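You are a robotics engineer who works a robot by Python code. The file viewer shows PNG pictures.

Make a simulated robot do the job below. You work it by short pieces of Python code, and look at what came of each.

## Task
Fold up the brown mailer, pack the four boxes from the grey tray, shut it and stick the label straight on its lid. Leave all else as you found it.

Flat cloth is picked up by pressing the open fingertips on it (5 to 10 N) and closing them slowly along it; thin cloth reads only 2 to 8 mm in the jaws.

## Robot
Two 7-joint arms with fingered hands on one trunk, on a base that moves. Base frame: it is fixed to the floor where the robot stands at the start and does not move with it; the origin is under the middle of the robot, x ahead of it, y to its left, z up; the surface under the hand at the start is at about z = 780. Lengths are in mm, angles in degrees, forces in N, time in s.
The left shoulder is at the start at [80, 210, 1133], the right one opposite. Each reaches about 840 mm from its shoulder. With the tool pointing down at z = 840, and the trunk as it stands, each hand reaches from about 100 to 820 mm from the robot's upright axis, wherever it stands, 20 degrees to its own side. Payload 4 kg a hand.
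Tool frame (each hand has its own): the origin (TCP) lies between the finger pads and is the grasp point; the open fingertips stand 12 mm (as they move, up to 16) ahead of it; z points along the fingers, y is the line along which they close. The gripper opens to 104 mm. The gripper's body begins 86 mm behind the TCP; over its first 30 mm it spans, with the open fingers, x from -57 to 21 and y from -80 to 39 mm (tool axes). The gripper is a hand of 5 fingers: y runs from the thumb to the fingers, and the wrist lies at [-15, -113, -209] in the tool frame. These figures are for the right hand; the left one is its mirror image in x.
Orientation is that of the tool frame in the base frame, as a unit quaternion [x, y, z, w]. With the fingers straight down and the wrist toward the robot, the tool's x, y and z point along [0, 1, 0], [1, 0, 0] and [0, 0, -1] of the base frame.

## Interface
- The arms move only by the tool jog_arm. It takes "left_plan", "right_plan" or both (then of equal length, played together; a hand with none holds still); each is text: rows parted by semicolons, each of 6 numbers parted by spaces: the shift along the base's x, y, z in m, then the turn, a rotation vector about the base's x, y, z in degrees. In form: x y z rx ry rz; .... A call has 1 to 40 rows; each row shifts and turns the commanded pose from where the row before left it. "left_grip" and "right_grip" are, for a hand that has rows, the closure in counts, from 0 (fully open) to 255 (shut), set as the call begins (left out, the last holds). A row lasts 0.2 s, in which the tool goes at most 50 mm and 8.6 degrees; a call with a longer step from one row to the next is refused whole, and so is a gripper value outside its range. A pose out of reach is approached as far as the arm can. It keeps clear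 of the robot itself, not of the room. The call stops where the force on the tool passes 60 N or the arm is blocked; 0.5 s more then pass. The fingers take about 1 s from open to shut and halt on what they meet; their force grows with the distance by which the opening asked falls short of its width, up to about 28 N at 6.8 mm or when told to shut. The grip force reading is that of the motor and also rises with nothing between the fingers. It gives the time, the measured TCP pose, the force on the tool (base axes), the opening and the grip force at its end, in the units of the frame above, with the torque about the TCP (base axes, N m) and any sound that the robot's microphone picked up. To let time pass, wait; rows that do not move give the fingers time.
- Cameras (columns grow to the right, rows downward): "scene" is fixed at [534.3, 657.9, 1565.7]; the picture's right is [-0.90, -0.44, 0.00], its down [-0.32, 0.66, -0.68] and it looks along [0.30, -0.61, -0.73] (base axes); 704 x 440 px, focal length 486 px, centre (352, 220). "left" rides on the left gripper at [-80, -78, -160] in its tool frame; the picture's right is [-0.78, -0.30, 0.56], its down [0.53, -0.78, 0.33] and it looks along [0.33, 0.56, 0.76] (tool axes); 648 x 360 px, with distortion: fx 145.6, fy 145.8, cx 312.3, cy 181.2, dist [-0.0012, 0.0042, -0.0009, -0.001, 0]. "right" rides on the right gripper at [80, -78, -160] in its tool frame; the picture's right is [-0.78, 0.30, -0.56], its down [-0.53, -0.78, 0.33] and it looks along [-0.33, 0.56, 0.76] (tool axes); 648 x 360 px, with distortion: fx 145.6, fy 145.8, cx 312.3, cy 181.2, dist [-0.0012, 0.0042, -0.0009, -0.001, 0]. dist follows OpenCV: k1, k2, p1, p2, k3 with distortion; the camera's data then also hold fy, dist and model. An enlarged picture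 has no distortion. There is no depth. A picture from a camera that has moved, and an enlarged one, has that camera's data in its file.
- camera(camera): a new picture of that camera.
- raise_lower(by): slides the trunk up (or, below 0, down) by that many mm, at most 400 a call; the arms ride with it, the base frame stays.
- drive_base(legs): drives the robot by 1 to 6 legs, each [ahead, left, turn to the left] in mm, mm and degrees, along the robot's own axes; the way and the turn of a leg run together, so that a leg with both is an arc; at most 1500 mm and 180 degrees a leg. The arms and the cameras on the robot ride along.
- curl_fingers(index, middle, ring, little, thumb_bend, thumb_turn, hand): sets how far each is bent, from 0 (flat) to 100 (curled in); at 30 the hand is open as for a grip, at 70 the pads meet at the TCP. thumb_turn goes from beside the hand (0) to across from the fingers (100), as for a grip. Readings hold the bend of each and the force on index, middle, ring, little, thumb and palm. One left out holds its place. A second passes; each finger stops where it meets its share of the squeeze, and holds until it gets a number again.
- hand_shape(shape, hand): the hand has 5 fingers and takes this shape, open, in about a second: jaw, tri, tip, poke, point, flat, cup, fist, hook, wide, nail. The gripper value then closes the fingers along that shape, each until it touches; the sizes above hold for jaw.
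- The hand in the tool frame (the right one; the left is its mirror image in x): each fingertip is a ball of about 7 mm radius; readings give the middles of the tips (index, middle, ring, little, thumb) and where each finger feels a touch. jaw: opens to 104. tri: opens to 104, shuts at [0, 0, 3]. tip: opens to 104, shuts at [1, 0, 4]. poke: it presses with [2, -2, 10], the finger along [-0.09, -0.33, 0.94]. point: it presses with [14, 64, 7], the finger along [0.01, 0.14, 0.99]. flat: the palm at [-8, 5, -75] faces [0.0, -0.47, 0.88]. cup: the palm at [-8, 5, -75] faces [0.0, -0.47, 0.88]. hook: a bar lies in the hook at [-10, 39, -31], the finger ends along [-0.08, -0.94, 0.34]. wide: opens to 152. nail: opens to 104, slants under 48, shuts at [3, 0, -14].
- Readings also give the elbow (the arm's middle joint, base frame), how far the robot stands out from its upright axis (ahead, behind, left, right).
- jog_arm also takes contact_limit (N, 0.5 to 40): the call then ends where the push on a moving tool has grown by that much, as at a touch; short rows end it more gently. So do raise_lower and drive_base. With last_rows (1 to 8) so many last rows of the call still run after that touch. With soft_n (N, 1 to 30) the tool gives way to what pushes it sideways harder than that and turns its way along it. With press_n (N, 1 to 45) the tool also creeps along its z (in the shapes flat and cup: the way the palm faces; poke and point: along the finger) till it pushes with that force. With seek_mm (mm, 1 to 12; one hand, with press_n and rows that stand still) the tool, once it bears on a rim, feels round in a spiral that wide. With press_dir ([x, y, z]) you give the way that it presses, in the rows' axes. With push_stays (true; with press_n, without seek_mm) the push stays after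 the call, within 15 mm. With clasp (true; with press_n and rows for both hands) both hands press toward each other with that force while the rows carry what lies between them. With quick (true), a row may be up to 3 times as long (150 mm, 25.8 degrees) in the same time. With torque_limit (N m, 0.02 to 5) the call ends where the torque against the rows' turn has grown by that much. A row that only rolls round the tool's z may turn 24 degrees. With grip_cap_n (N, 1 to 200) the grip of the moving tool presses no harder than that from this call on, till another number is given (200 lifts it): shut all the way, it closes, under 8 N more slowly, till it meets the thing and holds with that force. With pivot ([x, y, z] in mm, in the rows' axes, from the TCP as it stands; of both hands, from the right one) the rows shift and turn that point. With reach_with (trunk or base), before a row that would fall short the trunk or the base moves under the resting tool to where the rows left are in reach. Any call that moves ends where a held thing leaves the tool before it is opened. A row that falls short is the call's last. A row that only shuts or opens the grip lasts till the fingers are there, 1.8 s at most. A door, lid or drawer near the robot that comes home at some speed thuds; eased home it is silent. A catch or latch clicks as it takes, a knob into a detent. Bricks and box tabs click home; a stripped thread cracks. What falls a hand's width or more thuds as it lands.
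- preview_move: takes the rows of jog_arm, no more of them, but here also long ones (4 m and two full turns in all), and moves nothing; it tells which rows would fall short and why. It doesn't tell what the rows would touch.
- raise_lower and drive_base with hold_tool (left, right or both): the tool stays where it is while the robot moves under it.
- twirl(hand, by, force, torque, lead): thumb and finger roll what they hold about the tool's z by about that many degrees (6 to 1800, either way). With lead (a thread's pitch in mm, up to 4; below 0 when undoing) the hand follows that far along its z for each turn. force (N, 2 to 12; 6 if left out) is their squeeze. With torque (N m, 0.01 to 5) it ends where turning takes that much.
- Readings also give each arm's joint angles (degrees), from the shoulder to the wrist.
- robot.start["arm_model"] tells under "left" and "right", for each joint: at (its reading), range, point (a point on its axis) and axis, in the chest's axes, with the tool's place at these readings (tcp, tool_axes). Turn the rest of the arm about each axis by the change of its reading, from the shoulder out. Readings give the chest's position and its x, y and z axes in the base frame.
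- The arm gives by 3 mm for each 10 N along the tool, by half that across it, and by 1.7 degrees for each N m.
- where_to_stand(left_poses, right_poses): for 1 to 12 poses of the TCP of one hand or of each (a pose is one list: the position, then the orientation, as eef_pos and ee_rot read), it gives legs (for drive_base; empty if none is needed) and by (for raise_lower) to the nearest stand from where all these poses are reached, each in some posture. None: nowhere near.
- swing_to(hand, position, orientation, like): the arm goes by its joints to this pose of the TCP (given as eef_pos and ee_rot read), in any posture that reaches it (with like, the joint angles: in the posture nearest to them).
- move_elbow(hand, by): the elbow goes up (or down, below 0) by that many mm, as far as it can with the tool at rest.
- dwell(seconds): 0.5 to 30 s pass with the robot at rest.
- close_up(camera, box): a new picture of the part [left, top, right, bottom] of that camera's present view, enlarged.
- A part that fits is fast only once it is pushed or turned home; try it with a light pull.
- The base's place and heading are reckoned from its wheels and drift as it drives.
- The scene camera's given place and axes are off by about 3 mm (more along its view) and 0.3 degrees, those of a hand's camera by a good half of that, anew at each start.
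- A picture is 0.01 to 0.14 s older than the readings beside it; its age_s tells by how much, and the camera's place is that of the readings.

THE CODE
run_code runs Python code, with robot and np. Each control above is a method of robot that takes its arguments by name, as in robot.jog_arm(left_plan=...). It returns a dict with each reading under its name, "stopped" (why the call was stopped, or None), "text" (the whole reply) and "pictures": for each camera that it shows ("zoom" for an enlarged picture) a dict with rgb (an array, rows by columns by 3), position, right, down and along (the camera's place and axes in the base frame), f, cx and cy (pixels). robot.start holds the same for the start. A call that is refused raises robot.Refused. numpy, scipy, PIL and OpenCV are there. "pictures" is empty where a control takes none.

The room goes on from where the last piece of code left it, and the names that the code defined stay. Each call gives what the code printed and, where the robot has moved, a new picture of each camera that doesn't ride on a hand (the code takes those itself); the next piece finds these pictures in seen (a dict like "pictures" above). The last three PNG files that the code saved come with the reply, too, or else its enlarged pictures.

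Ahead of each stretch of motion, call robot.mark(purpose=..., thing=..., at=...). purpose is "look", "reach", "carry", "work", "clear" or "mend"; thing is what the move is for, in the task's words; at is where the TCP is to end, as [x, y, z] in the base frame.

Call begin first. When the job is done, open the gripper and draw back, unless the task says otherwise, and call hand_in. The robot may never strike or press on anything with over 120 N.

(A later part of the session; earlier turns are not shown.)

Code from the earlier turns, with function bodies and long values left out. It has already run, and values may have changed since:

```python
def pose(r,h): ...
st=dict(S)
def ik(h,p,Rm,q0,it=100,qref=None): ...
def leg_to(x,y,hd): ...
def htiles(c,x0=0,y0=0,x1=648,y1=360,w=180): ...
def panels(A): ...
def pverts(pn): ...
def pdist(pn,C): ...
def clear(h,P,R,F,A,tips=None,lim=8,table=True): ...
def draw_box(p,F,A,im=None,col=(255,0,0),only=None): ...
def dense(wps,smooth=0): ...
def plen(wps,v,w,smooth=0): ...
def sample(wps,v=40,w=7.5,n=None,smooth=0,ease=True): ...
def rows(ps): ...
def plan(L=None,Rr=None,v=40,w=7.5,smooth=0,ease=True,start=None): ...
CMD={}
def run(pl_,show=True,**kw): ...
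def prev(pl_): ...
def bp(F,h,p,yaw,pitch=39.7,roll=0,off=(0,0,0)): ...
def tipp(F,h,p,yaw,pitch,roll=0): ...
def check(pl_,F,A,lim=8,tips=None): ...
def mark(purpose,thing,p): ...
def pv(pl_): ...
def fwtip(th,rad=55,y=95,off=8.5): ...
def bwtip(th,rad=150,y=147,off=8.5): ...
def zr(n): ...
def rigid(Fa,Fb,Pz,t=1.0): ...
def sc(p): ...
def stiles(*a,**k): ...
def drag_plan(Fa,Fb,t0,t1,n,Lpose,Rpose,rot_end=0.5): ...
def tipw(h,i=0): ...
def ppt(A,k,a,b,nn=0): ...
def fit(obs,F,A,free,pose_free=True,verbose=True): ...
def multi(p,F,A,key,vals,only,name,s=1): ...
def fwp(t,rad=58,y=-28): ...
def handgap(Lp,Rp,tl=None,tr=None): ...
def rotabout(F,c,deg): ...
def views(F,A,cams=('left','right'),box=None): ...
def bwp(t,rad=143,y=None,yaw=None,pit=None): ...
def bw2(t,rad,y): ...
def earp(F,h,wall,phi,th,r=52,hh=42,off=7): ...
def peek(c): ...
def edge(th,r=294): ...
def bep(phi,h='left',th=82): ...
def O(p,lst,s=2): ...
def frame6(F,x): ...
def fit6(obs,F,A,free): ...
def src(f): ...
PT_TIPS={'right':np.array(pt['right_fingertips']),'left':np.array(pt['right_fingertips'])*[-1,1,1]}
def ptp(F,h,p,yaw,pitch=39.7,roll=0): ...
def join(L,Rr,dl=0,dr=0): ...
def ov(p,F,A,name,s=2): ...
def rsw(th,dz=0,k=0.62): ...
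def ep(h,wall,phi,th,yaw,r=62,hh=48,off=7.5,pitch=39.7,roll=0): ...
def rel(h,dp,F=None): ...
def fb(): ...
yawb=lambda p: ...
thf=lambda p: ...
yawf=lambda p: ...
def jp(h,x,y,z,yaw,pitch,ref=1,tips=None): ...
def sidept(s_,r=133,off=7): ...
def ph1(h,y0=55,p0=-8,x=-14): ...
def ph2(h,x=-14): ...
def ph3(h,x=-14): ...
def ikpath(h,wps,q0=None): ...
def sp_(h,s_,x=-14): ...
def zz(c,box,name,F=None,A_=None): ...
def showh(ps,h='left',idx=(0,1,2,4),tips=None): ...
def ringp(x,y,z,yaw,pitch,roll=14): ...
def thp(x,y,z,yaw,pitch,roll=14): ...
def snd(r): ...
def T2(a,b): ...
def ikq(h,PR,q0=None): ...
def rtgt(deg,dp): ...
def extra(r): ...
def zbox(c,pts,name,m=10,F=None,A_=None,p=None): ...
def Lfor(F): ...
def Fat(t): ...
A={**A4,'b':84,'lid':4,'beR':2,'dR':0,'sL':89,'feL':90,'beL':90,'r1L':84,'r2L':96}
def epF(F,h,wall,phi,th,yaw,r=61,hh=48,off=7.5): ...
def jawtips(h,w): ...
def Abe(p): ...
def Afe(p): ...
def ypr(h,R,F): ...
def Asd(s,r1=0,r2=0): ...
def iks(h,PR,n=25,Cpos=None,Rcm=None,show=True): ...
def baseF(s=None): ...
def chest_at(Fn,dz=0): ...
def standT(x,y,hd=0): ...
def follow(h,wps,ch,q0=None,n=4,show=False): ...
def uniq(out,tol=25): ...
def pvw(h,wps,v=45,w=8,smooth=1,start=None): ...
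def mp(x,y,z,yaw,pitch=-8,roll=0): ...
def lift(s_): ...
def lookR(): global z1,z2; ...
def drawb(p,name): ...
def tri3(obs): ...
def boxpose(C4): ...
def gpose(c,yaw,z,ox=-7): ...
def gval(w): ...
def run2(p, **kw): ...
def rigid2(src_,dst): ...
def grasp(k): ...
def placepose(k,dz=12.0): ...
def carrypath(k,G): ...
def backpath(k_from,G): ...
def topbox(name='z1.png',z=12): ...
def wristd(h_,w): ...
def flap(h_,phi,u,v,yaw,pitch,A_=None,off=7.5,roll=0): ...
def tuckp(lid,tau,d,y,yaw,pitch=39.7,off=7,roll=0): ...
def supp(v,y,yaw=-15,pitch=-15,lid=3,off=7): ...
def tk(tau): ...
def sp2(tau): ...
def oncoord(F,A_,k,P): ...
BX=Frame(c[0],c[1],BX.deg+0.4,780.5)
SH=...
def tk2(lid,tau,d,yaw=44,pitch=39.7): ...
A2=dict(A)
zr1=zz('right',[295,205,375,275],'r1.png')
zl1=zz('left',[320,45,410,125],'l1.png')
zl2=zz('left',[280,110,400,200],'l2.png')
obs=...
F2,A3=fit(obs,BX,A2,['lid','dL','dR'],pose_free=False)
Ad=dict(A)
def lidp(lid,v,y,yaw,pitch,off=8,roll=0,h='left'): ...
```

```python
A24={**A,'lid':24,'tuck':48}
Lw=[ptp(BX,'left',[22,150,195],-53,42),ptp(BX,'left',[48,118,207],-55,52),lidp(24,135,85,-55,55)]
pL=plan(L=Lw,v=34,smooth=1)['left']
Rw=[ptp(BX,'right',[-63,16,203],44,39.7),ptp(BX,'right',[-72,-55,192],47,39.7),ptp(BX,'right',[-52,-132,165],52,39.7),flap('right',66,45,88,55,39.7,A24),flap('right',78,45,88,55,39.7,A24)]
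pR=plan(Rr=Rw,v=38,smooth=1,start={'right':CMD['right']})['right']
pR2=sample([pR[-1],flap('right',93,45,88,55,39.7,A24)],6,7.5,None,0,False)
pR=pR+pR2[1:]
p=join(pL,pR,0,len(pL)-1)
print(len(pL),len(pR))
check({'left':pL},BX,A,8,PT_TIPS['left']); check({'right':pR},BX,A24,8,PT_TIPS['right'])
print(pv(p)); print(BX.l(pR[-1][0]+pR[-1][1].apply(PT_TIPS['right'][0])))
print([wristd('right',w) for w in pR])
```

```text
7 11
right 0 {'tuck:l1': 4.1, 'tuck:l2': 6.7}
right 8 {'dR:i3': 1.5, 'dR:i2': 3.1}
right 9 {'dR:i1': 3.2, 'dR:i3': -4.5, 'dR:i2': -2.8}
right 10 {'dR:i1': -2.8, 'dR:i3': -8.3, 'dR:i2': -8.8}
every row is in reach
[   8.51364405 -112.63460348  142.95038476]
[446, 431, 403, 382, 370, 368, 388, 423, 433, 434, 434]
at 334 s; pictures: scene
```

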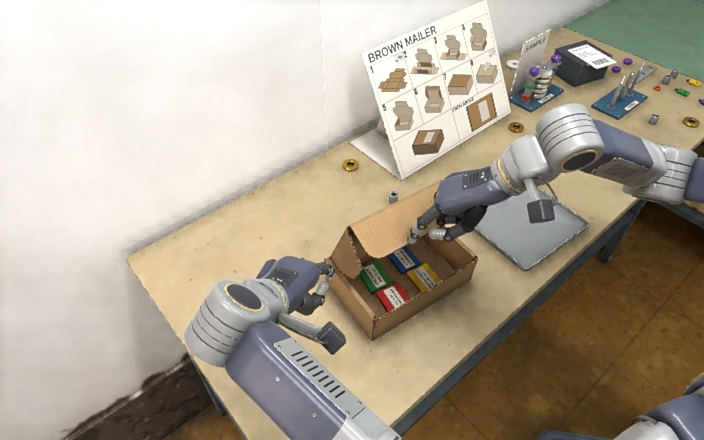

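```python
Rw=[ptp(BX,'right',[-63,16,203],44,39.7),ptp(BX,'right',[-72,-55,192],49,39.7),ptp(BX,'right',[-48,-136,165],57,39.7),flap('right',64,45,88,62,39.7,A24),flap('right',78,45,88,62,39.7,A24)]
pR=plan(Rr=Rw,v=36,smooth=1,start={'right':CMD['right']})['right']
pR=pR+sample([pR[-1],flap('right',93,45,88,62,39.7,A24)],4,7.5,None,0,False)[1:]
print(clear('right',*pR[-1],BX,{**A24,'dR':93},PT_TIPS['right'],8))
p=join(pL,pR,0,len(pL)-1)
s_=pv(p); print(s_)
if 'every row' in s_:
    mark('mend','right dust flap of the mailer',pR[-1][0])
    r=run(p); extra(r)
    zr1=zbox('right',[BX.w(x) for x in [(-80,-120,0),(80,-120,0),(30,-110,220),(-80,-110,80),(-30,-60,230)]],'r1.png',5)
    zl1=zbox('left',[BX.w(x) for x in [(-80,120,0),(80,120,0),(30,110,220),(-80,-110,80),(-30,-110,230)]],'l1.png',5)
    ps=zz('scene',[290,150,520,350],'scene.png')
```

```text
{'dR:i1': 5.7, 'dR:i3': -0.5, 'dR:i2': 0.3}
every row is in reach
left err [-0.5 -0.4 -1.9] [ 0.  -0.1  0.1]
right err [-0.6 -0.1 -2.2] [-0.2 -0.  -0.4]
t 338.2 stopped: None
  left [786.3, 216.8, 1000.5] F [0.8, 0.0, 0.5] T [-0.03, 0.01, 0.04] w 95.9 ff [0.6, 0.1, 0.0, 0.0, 0.0, 0.1] q [42.8, 98.5, -83.0, 46.9, 108.4, -87.2, -51.2]
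  right [598.4, -39.5, 921.1] F [-0.7, 0.3, 0.5] T [0.05, 0.03, -0.03] w 95.8 ff [0.6, 0.0, 0.1, 0.1, 0.0, 0.0] q [12.9, 61.9, -49.5, 77.5, 58.2, -81.2, -14.3]
  !! left_touch: [[-19.7, 61.0, 1.7], -, -, -, -]
  !! right_touch: [[19.0, 69.4, -3.0], -, -, -, -]
at 338 s; pictures: scene, r1.png, l1.png, scene.png
```

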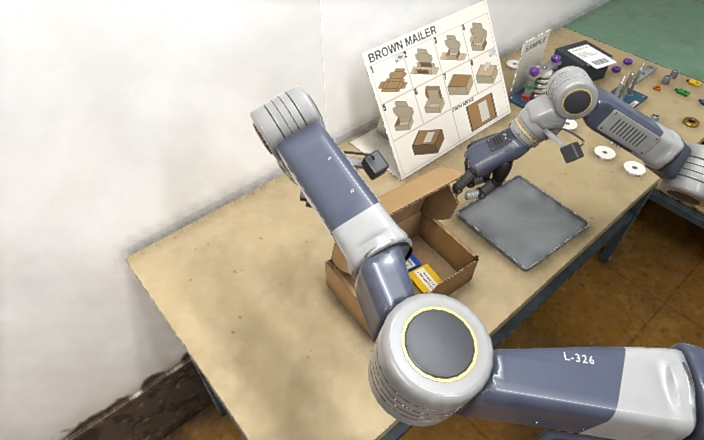

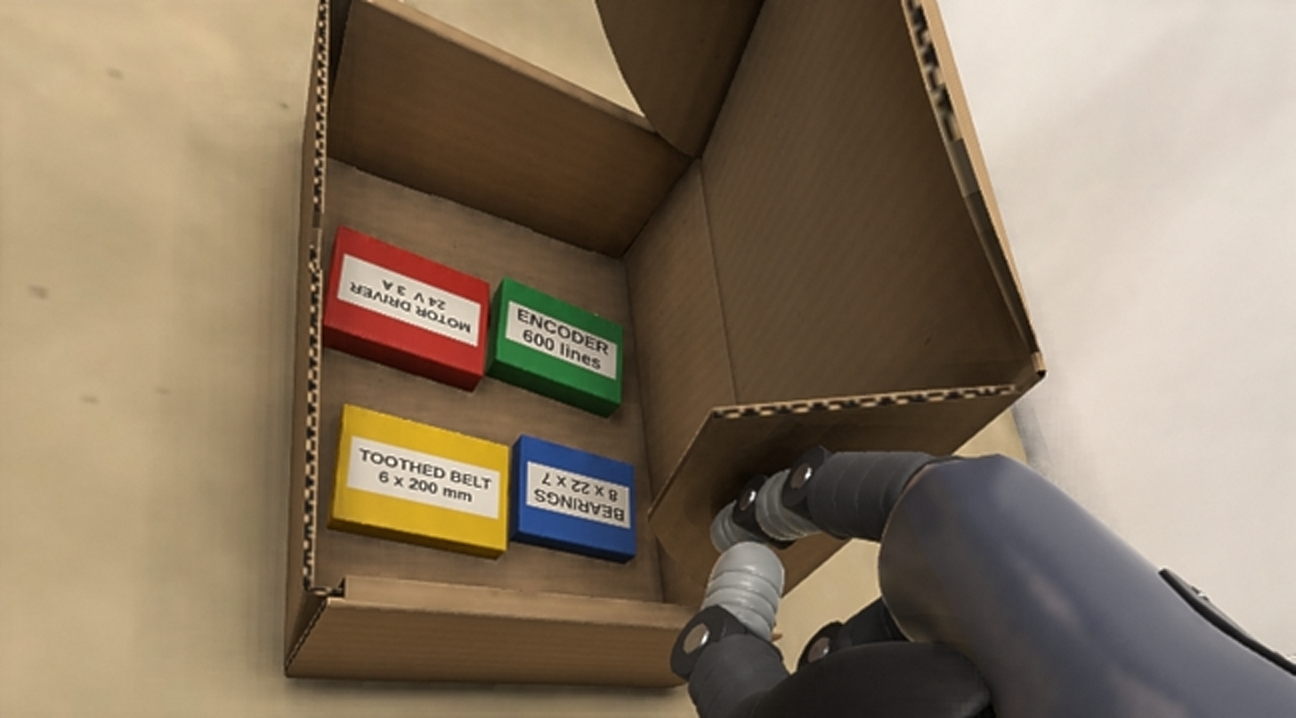

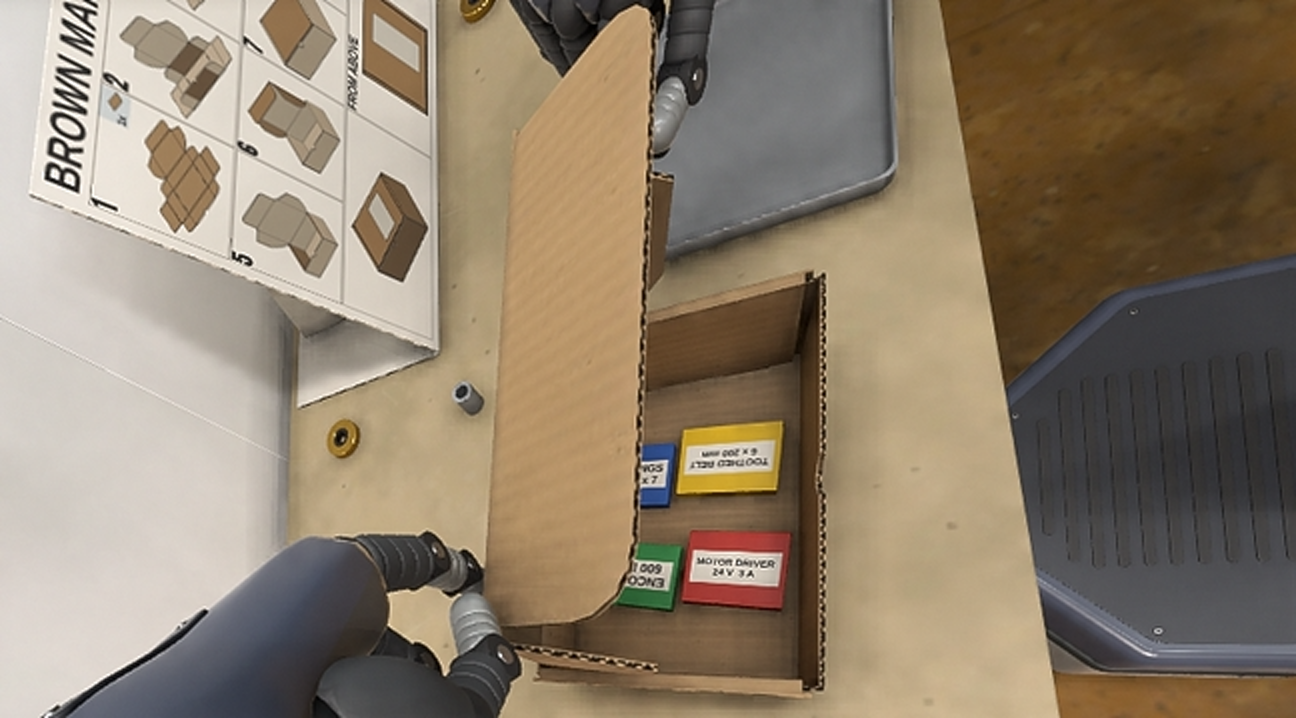

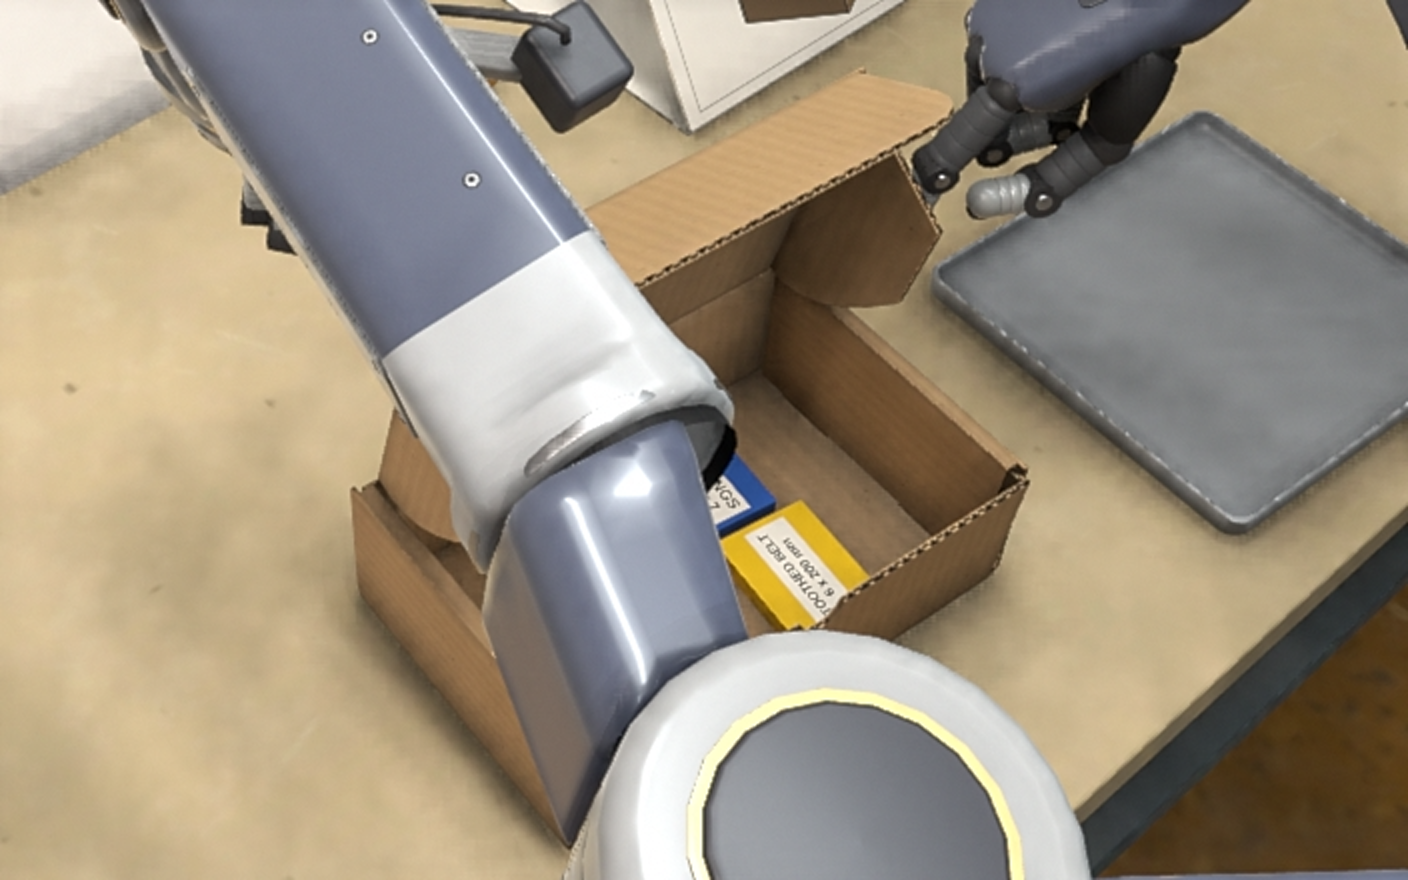

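```python
obs=O(zr1,[(322,597,'f',75.3,-115.5),(1044,372,'lid',150,-107.5),(712,410,'dR',65.5,120),(649,514,'dR',65.5,65)])+O(zl1,[(824,274,'f',75.3,-115.5),(822,688,'f',75.3,115.5),(516,130,'lid',150,-107.5),(657,667,'dL',65.5,120),(630,570,'tuck',69,85)])+O(ps,[(1028,481,'f',75.3,-115.5),(862,70,'lid',150,-107.5),(941,233,'dR',65.5,120),(354,488,'sL',75.3,78)])
F2,A3=fit(obs,BX,{**A,'lid':24,'tuck':48,'dR':93},['lid','dL','dR','tuck'])
print(F2.l(tipw('left')).round(1),oncoord(F2,A3,'lid',tipw('left')),oncoord(F2,A3,'dR',tipw('right')))
ov(zr1,F2,A3,'r1.png'); ov(zl1,F2,A3,'l1.png')
```

```text
shift [-4.1  2.3  2.6] {'lid': np.float64(20.7), 'dL': np.float64(88.3), 'dR': np.float64(93.9), 'tuck': np.float64(44.9)} res mm [-1.6 -3.6 -0.7 -1.7  1.4 -0.3  3.7 -0.3 -2.4  2.1  1.3  2.7 -0.4  5.5
 -0.3 -0.   0.5 -2.   4.5 -2.7  5.7 -0.6  0.5  0.5  3.  -2.2]
[ 50.3  79.8 203.9] [131.3  79.8  -7.4] [ 51.8  83.8 -11. ]
at 338 s; pictures: r1.png, l1.png
```

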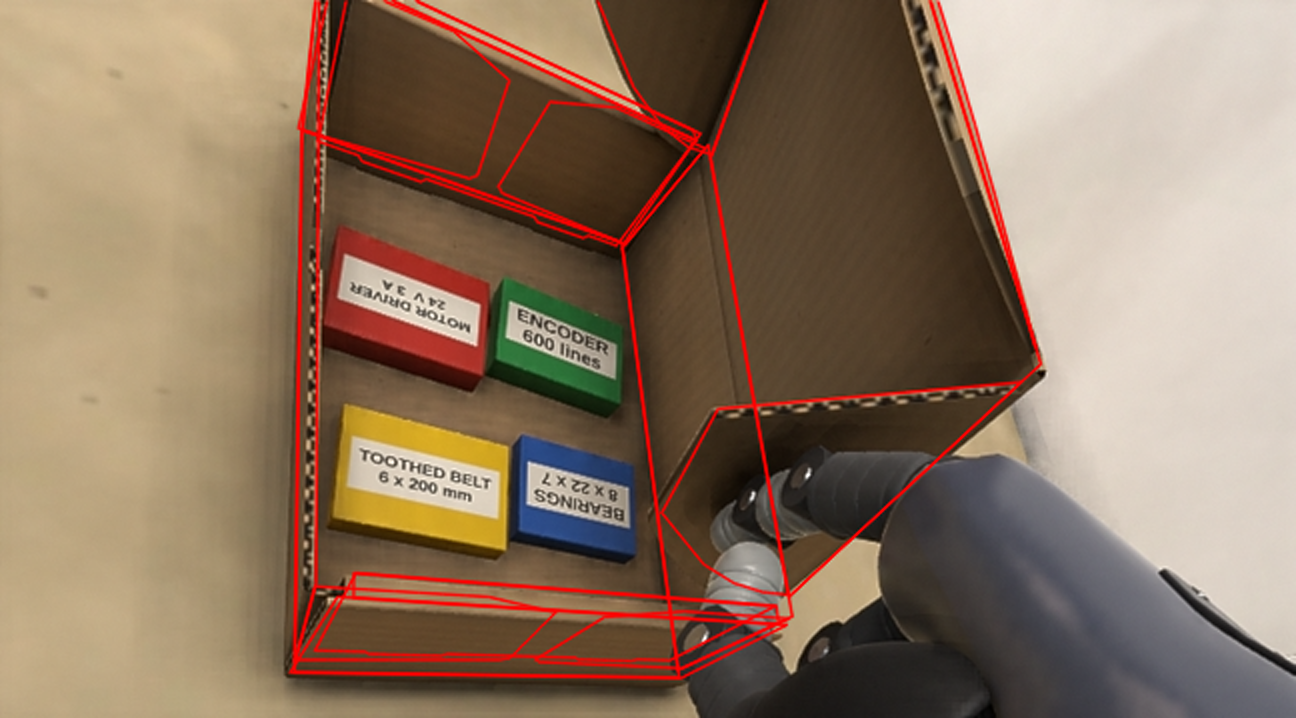

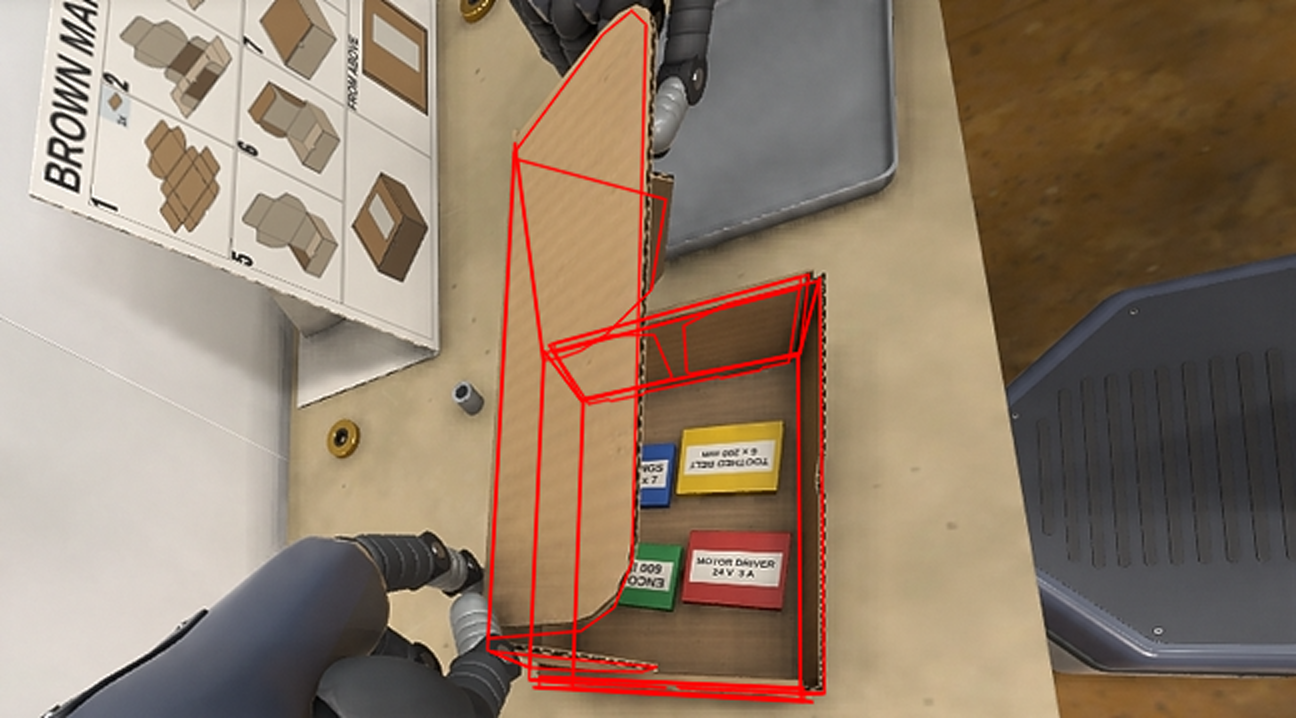

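```python
BX=F2; A.update(A3); Ad=dict(A)
def tkL(lid,tau,d,y,yaw,pitch,off=7.5,roll=0): return ptp(BX,'left',ppt({**Ad,'lid':lid,'tuck':tau},'tuck',d,y,-off),yaw,pitch,roll)
def flR(lid,phi,a,b,yaw=59.4,pitch=39.7,off=10): return flap('right',phi,a,b,yaw,pitch,{**Ad,'lid':lid},off)
keys=[(18,None,143,77),(17,22,0,73),(17,45,3,69),(18,47,14,62),(20,52,25,56),(24,57,26,55),(29,59,27,54),(34,60,28,53),(39,61,29,52),(43,62,30,51),(47,63,31,50)]
Lp=[CMD['left']]; Rp=[CMD['right']]; As=[dict(A)]
for i,(lid,tau,d,y) in enumerate(keys):
    f=(i+1)/len(keys); yaw=-57.6+10*f; pit=55-8*f
    Lp.append(lidp(lid,d,y,yaw,pit) if tau is None else tkL(lid,tau,d,y,yaw,pit))
    a=np.interp(i,[0,4,10],[52,47,40]); b=np.interp(i,[0,4,10],[84,86,92])
    Rp.append(flR(lid,94,a,b)); As.append({**A,'lid':lid,'tuck':max(45,tau or 45),'dR':94})
for l,r_,a_ in zip(Lp,Rp,As):
    print(BX.l(l[0]+l[1].apply(PT_TIPS['left'][0])).round(0),BX.l(r_[0]+r_[1].apply(PT_TIPS['right'][0])).round(0),clear('left',*l,BX,a_,PT_TIPS['left'],6),clear('right',*r_,BX,a_,PT_TIPS['right'],6))
p={'left':Lp,'right':Rp}; print(pv(p))
# later poses
SH={h:BX.l(np.array(st['chest position'])*0+0) for h in SH} if False else SH
for w in [tkL(56,78,42,45,-42,42),tkL(66,93,46,42,-38,38),tkL(72,95,44,42,-38,36)]:
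    print(BX.l(w[0]+w[1].apply(PT_TIPS['left'][0])).round(0),wristd('left',w))
ikpath('left',[Lp[5],Lp[-1],tkL(56,78,42,45,-42,42),tkL(66,93,46,42,-38,38),tkL(72,95,44,42,-38,36)])
Rbr=ptp(BX,'right',[91,20,68],62,55); print(wristd('right',Rbr),clear('right',*Rbr,BX,As[-1],PT_TIPS['right'],12),handgap(Lp[-1],Rbr,PT_TIPS['left'],PT_TIPS['right']))
ikpath('right',[Rp[-1],Rbr])
print(robot.start['arm_model']['left'] if 0 else [j['range'] for j in robot.start['arm_model']['left']['joints']] if isinstance(robot.start['arm_model']['left'],dict) and 'joints' in robot.start['arm_model']['left'] else '')
```

```text
[ 50.  81. 206.] [   7. -115.  143.] {'lid:i3': -0.4, 'lid:i2': 4.7, 'tuck:i3': 4.9, 'tuck:i2': 4.8} {'dR:i3': 3.3, 'dR:i2': 4.1}
[ 54.  77. 217.] [  10. -114.  145.] {'lid:i3': -0.0, 'tuck:i3': 1.7} {'dR:i3': 2.0, 'dR:i2': 2.8}
[ 53.  73. 226.] [  12. -114.  147.] {'lid:i3': -0.5, 'tuck:i3': -0.5} {'dR:i3': 2.0, 'dR:i2': 2.8}
[ 48.  69. 230.] [  13. -114.  147.] {'lid:i3': 0.1, 'tuck:i3': -0.5} {'dR:i3': 2.0, 'dR:i2': 2.8}
[ 36.  62. 235.] [  13. -114.  147.] {'tuck:i3': -0.5} {'dR:i3': 2.0, 'dR:i2': 2.8}
[ 19.  56. 236.] [  12. -114.  145.] {'tuck:i3': -0.5} {'dR:i3': 2.0, 'dR:i2': 2.7}
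[  6.  55. 230.] [   8. -114.  142.] {'tuck:i3': -0.5} {'dR:i3': 2.0, 'dR:i2': 2.6}
[ -9.  54. 222.] [   3. -114.  136.] {'tuck:i3': -0.5} {'dR:i3': 2.0, 'dR:i2': 2.6}
[-22.  53. 213.] [  -1. -114.  131.] {'tuck:i3': -0.5} {'dR:i3': 2.0, 'dR:i2': 2.5}
[-35.  52. 203.] [  -5. -115.  125.] {'tuck:i3': -0.5} {'dR:i3': 2.0, 'dR:i2': 2.4}
[-44.  51. 194.] [  -8. -115.  120.] {'tuck:i3': -0.5} {'dR:i3': 2.0, 'dR:i2': 2.3}
[-53.  50. 184.] [ -11. -115.  115.] {'tuck:i3': -0.5} {'dR:i3': 2.0, 'dR:i2': 2.2}
every row is in reach
[-74.  45. 146.] 362
[-77.  42. 107.] 344
[-78.  42.  92.] 344
[ 49.  93. -68.  62.  99. -91. -37.] 0.0 0.0 elbow T [ -98. -101.  368.] wrist T [ 163. -203.  477.]
[ 67.  83. -71.  90.  96. -82. -25.] 0.0 0.0 elbow T [-178.  -52.  315.] wrist T [  68. -194.  414.]
[ 75.  72. -73. 102.  87. -77. -20.] 0.0 0.0 elbow T [-224.  -50.  259.] wrist T [  21. -191.  363.]
[ 80.  57. -74. 106.  75. -76. -21.] 0.0 0.0 elbow T [-255.  -77.  191.] wrist T [  -3. -190.  311.]
[ 80.  48. -71. 106.  69. -79. -27.] 0.0 0.0 elbow T [-264. -107.  151.] wrist T [  -9. -186.  289.]
631 {'b:i3': 1.8, 'b:i2': 4.6, 'lid:i3': 1.8, 'lid:i2': 4.6, 'lid:t3': 5.5, 'lid:t2': 5.0} (72, np.str_('i1'), np.str_('cam'))
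[ 21.  68. -70.  80.  69. -68.  -8.] 0.0 0.0 elbow T [ -96. -880.  241.] wrist T [  87. -657.  325.]
[-38.  93. -53.   2.  70. -64. -47.] 160.0 24.3 elbow T [ -76. -590.  362.] wrist T [ 159. -405.  396.]
at 338 s; pictures: scene
```

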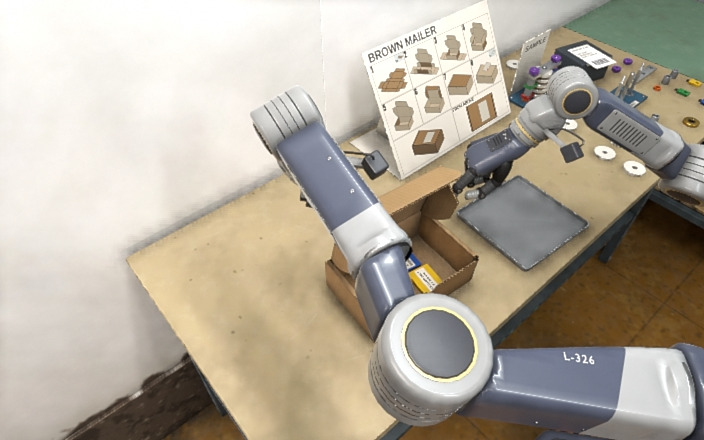

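```python
C_=np.array(st['chest position']); Rc_=np.array(st['chest axes']).T
A47={**A,'lid':47,'tuck':63,'dR':90}
for y,yaw,pit,roll in [(-10,45,52,0),(-20,45,52,0),(-30,50,52,0),(-20,50,50,20),(-20,40,55,0),(0,40,52,0)]:
    w=ptp(BX,'right',[91,y,69],yaw,pit,roll); print('R',y,yaw,pit,roll,wristd('right',w),clear('right',*w,BX,A47,PT_TIPS['right'],8))
for y,yaw,pit in [(48,-60,55),(40,-55,55),(30,-60,55)]:
    w=ptp(BX,'left',[91,y,69],yaw,pit); print('L',y,yaw,pit,wristd('left',w),clear('left',*w,BX,A47,PT_TIPS['left'],8))
for yl,yawl in [(76,-48),(80,-58),(80,-65)]:
  for yr,yawr in [(29,44),(15,44),(15,50)]:
    print(yl,yawl,yr,yawr,handgap(tkL(47,63,28,yl,yawl,52),tuckp(47,63,48,yr,yawr),PT_TIPS['left'],PT_TIPS['right']))
```

```text
R -10 45 52 0 583 {'b:i3': 1.7, 'b:i2': 5.2, 'lid:t3': -3.8, 'lid:i3': 1.8, 'lid:t2': -4.3, 'lid:i2': 5.2, 'lid:t1': -0.6}
R -20 45 52 0 578 {'b:i3': 1.7, 'b:i2': 5.2, 'lid:t3': -3.8, 'lid:i3': 1.8, 'lid:t2': -4.3, 'lid:i2': 5.2, 'lid:t1': -0.6}
R -30 50 52 0 579 {'b:i3': 1.7, 'b:i2': 5.2, 'lid:t3': -1.8, 'lid:i3': 1.8, 'lid:t2': -2.3, 'lid:i2': 5.2, 'lid:t1': 2.6}
R -20 50 50 20 574 {'b:i3': 1.9, 'b:i2': 6.6, 'lid:m2': 5.6, 'lid:m1': 7.0, 'lid:t3': -4.7, 'lid:m3': 6.1, 'lid:i3': 2.6, 'lid:t2': -5.2, 'lid:i2': 6.6, 'lid:t1': -3.0}
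R -20 40 55 0 586 {'b:i3': 1.9, 'b:i2': 5.7, 'lid:t3': -2.9, 'lid:i3': 2.2, 'lid:t2': -3.4, 'lid:i2': 5.7, 'lid:t1': 0.6}
R 0 40 52 0 584 {'b:i3': 1.8, 'b:i2': 5.3, 'lid:t3': -5.7, 'lid:i3': 1.8, 'lid:t2': -6.2, 'lid:i2': 5.3, 'lid:t1': -3.5}
L 48 -60 55 578 {'b:i3': 1.8, 'b:i2': 5.3, 'lid:i3': 1.9, 'lid:i2': 5.3, 'lid:t3': 5.3, 'lid:t2': 4.8}
L 40 -55 55 565 {'b:i3': 1.8, 'b:i2': 5.4, 'lid:i3': 2.0, 'lid:i2': 5.4, 'lid:t3': 3.0, 'lid:t2': 2.5}
L 30 -60 55 573 {'b:i3': 1.8, 'b:i2': 5.3, 'lid:i3': 1.9, 'lid:i2': 5.3, 'lid:t3': 5.3, 'lid:t2': 4.8}
76 -48 29 44 (37, np.str_('i2'), np.str_('i2'))
76 -48 15 44 (50, np.str_('i2'), np.str_('i2'))
76 -48 15 50 (50, np.str_('i2'), np.str_('i2'))
80 -58 29 44 (40, np.str_('i2'), np.str_('i2'))
80 -58 15 44 (53, np.str_('i2'), np.str_('i2'))
80 -58 15 50 (53, np.str_('i2'), np.str_('i2'))
80 -65 29 44 (40, np.str_('i2'), np.str_('i2'))
80 -65 15 44 (53, np.str_('i2'), np.str_('i2'))
80 -65 15 50 (53, np.str_('i2'), np.str_('i2'))
at 338 s; pictures: none, as the robot has not moved
```

```python
keys=[(18,None,143,80),(17,22,0,79),(17,45,3,79),(18,47,14,78),(20,52,24,78),(24,56,25,78),(29,58,26,78),(34,59,26,78),(39,60,27,78),(43,61,27,78),(47,62,27,78)]
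Lp=[CMD['left']]; Rp=[CMD['right']]
for i,(lid,tau,d,y) in enumerate(keys):
    Lp.append(lidp(lid,d,y,-57.6,55) if tau is None else tkL(lid,tau,d,y,-57.6,55))
    a=np.interp(i,[0,4,10],[52,47,40]); b=np.interp(i,[0,4,10],[84,86,92])
    Rp.append(flR(lid,94,a,b))
p={'left':Lp,'right':Rp}; s_=pv(p); print(s_)
if 'every row' in s_:
    mark('work','lid of the mailer',Lp[-1][0])
    r=run(p); extra(r)
    zr1=zbox('right',[BX.w(x) for x in [(-80,-120,0),(80,-120,0),(-30,-110,200),(-80,110,80),(-90,-60,190)]],'r1.png',8)
    zl1=zbox('left',[BX.w(x) for x in [(-80,120,0),(80,120,0),(-20,110,200),(-80,-110,80),(-80,-110,190)]],'l1.png',8)
    ps=zz('scene',[290,150,520,350],'scene.png')
```

```text
every row is in reach
left err [ 1.1 -2.7  1.4] [-0.1  0.1  0.1]
right err [-1.5 -0.3 -0.6] [-0.2 -0.1 -0.3]
t 340.9 stopped: None
  left [699.6, 259.9, 983.6] F [0.0, 2.0, 3.0] T [-0.18, 0.03, -0.07] w 0.1 ff [3.5, 0.0, 0.1, 0.1, 0.0, 0.1] q [61.7, 93.1, -77.3, 78.2, 104.4, -86.0, -39.2]
  right [581.5, -30.2, 895.0] F [-0.1, -0.5, -1.1] T [0.02, 0.06, 0.03] w 95.8 ff [0.3, 0.1, 0.0, 0.0, 0.0, 0.0] q [15.1, 57.1, -52.2, 82.0, 55.8, -79.5, -13.3]
  !! left_touch: [[-11.4, 69.4, 6.3], -, -, -, -]
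  !! right_touch: [[17.5, 68.1, -2.9], -, -, -, -]
at 341 s; pictures: scene, r1.png, l1.png, scene.png
```

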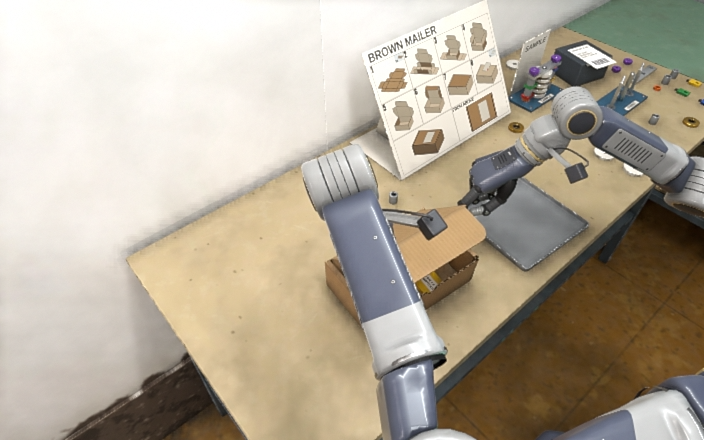

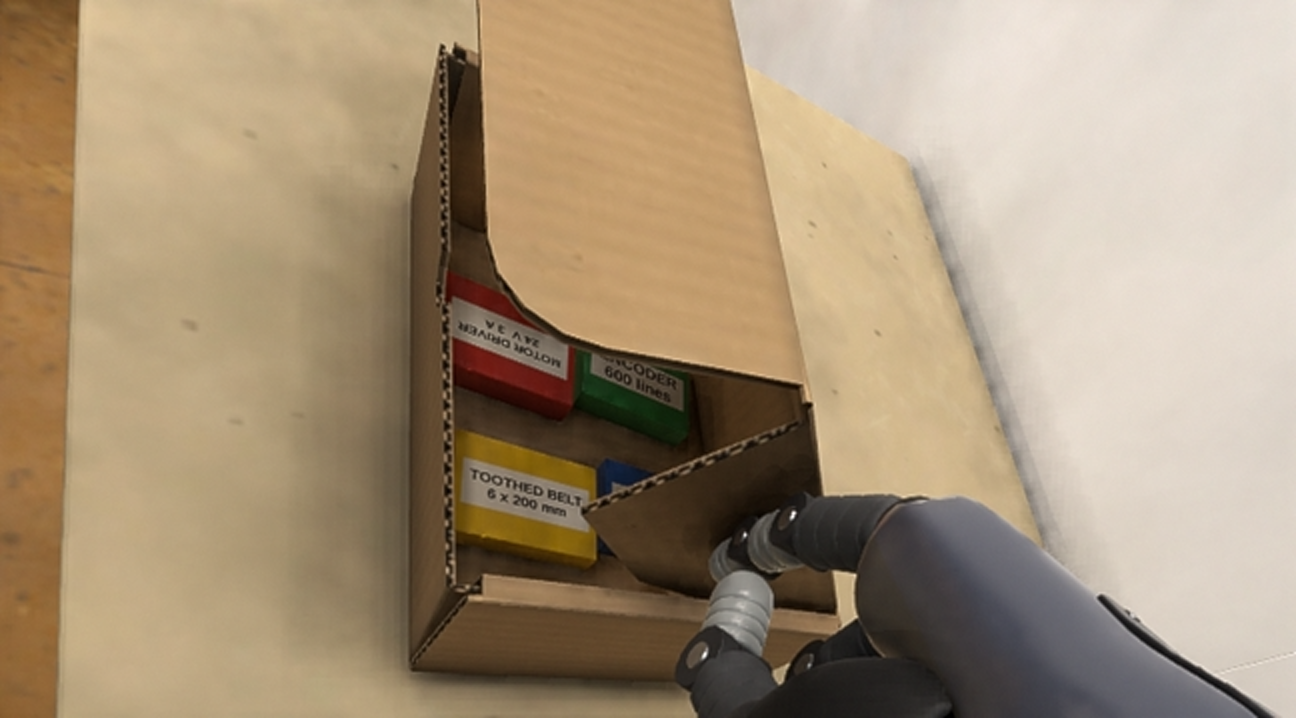

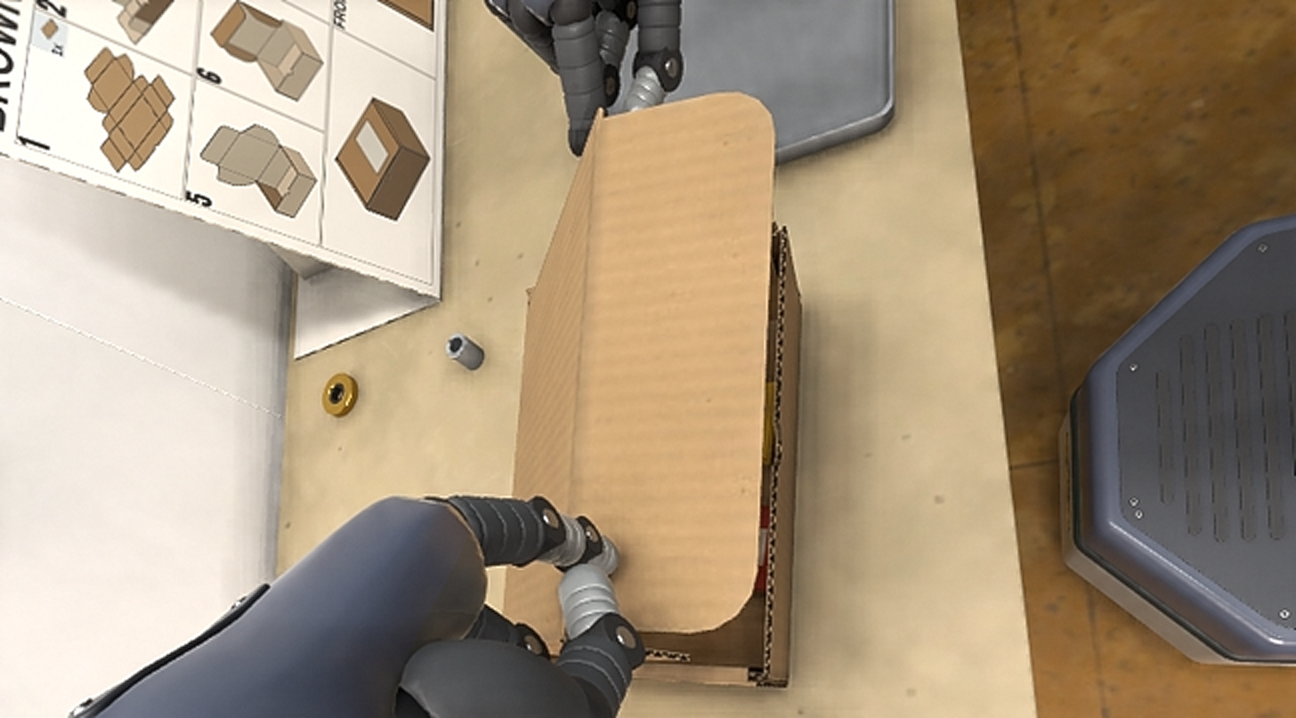

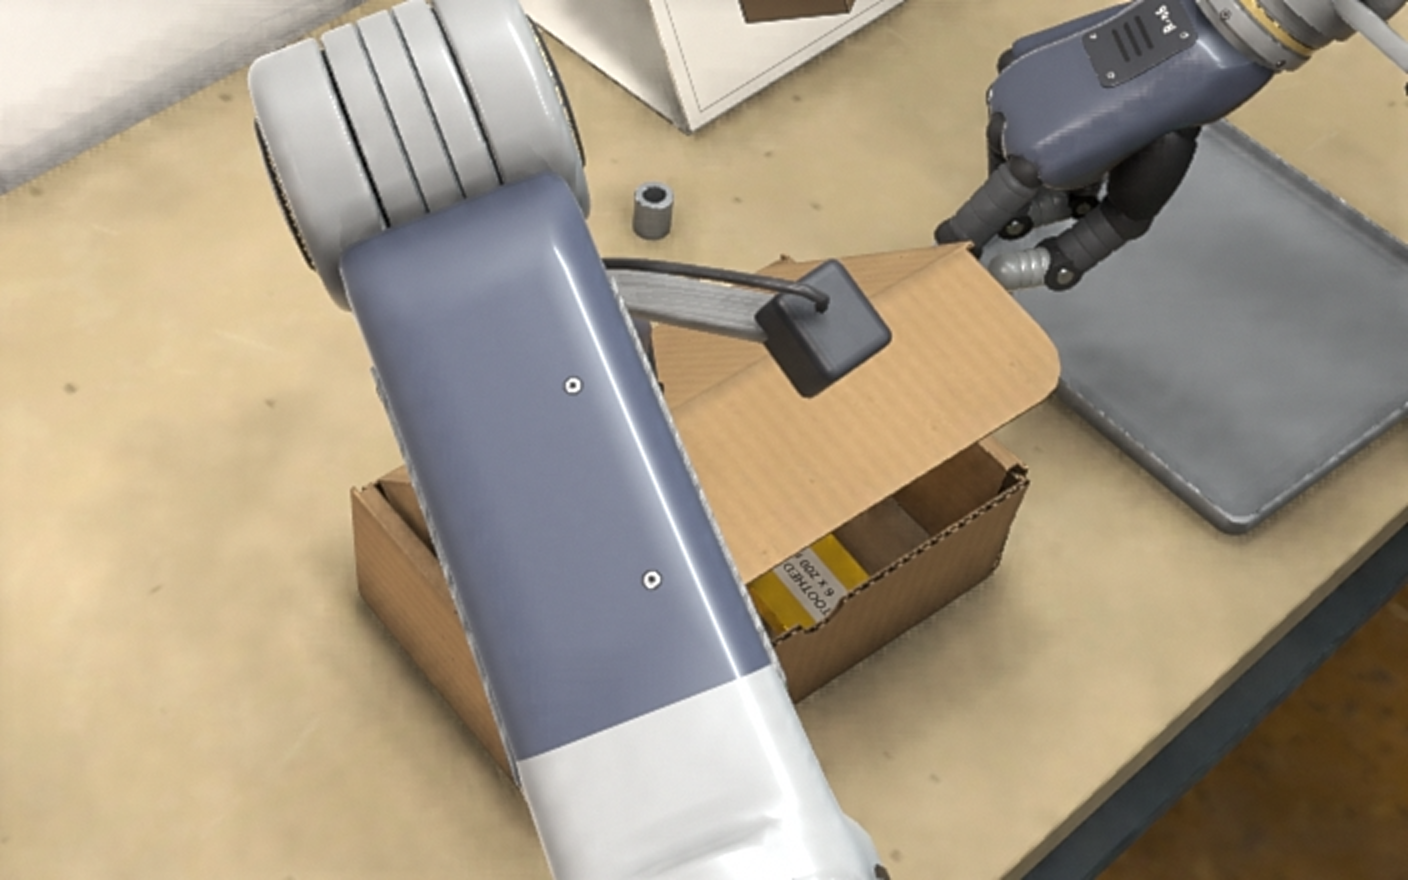

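```python
obs=O(zr1,[(456,589,'f',75.3,-115.5),(443,45,'f',75.3,115.5),(808,404,'lid',150,-107.5),(585,512,'dR',65.5,120),(801,386,'tuck',0,-103),(488,240,'tuck',69,-80),(412,667,'base',-78,-120)])+O(zl1,[(782,228,'f',75.3,-115.5),(768,683,'f',75.3,115.5),(600,109,'lid',150,-107.5),(690,657,'dL',65.5,120)])+O(ps,[(1028,481,'f',75.3,-115.5),(970,243,'lid',150,-107.5),(354,488,'sL',75.3,78)])
F2,A3=fit(obs,BX,{**A,'lid':47,'tuck':62,'dR':93},['lid','dL','dR','tuck'])
print(F2.l(tipw('left')).round(1),oncoord(F2,A3,'tuck',tipw('left')),oncoord(F2,A3,'dR',tipw('right')))
ov(zr1,F2,A3,'r1.png'); ov(zl1,F2,A3,'l1.png'); ov(ps,F2,A3,'scene.png')
```

```text
shift [-0.4  1.1 -0.2] {'lid': np.float64(52.0), 'dL': np.float64(90.1), 'dR': np.float64(93.5), 'tuck': np.float64(50.9)} res mm [-0.5 -2.9 -1.4 -4.5  0.1  1.1  3.2 -0.1  0.9  1.5  1.8  0.4 -0.   0.2
  1.   0.7  0.5 -1.5  0.6  6.5 -2.5 -0.1  4.1 -1.4  2.7  1.2  2.3 -1.9]
[-48.8  75.2 186.2] [ 16.5  75.2 -13.2] [ 31.9  94.8 -12.7]
at 341 s; pictures: r1.png, l1.png, scene.png
```

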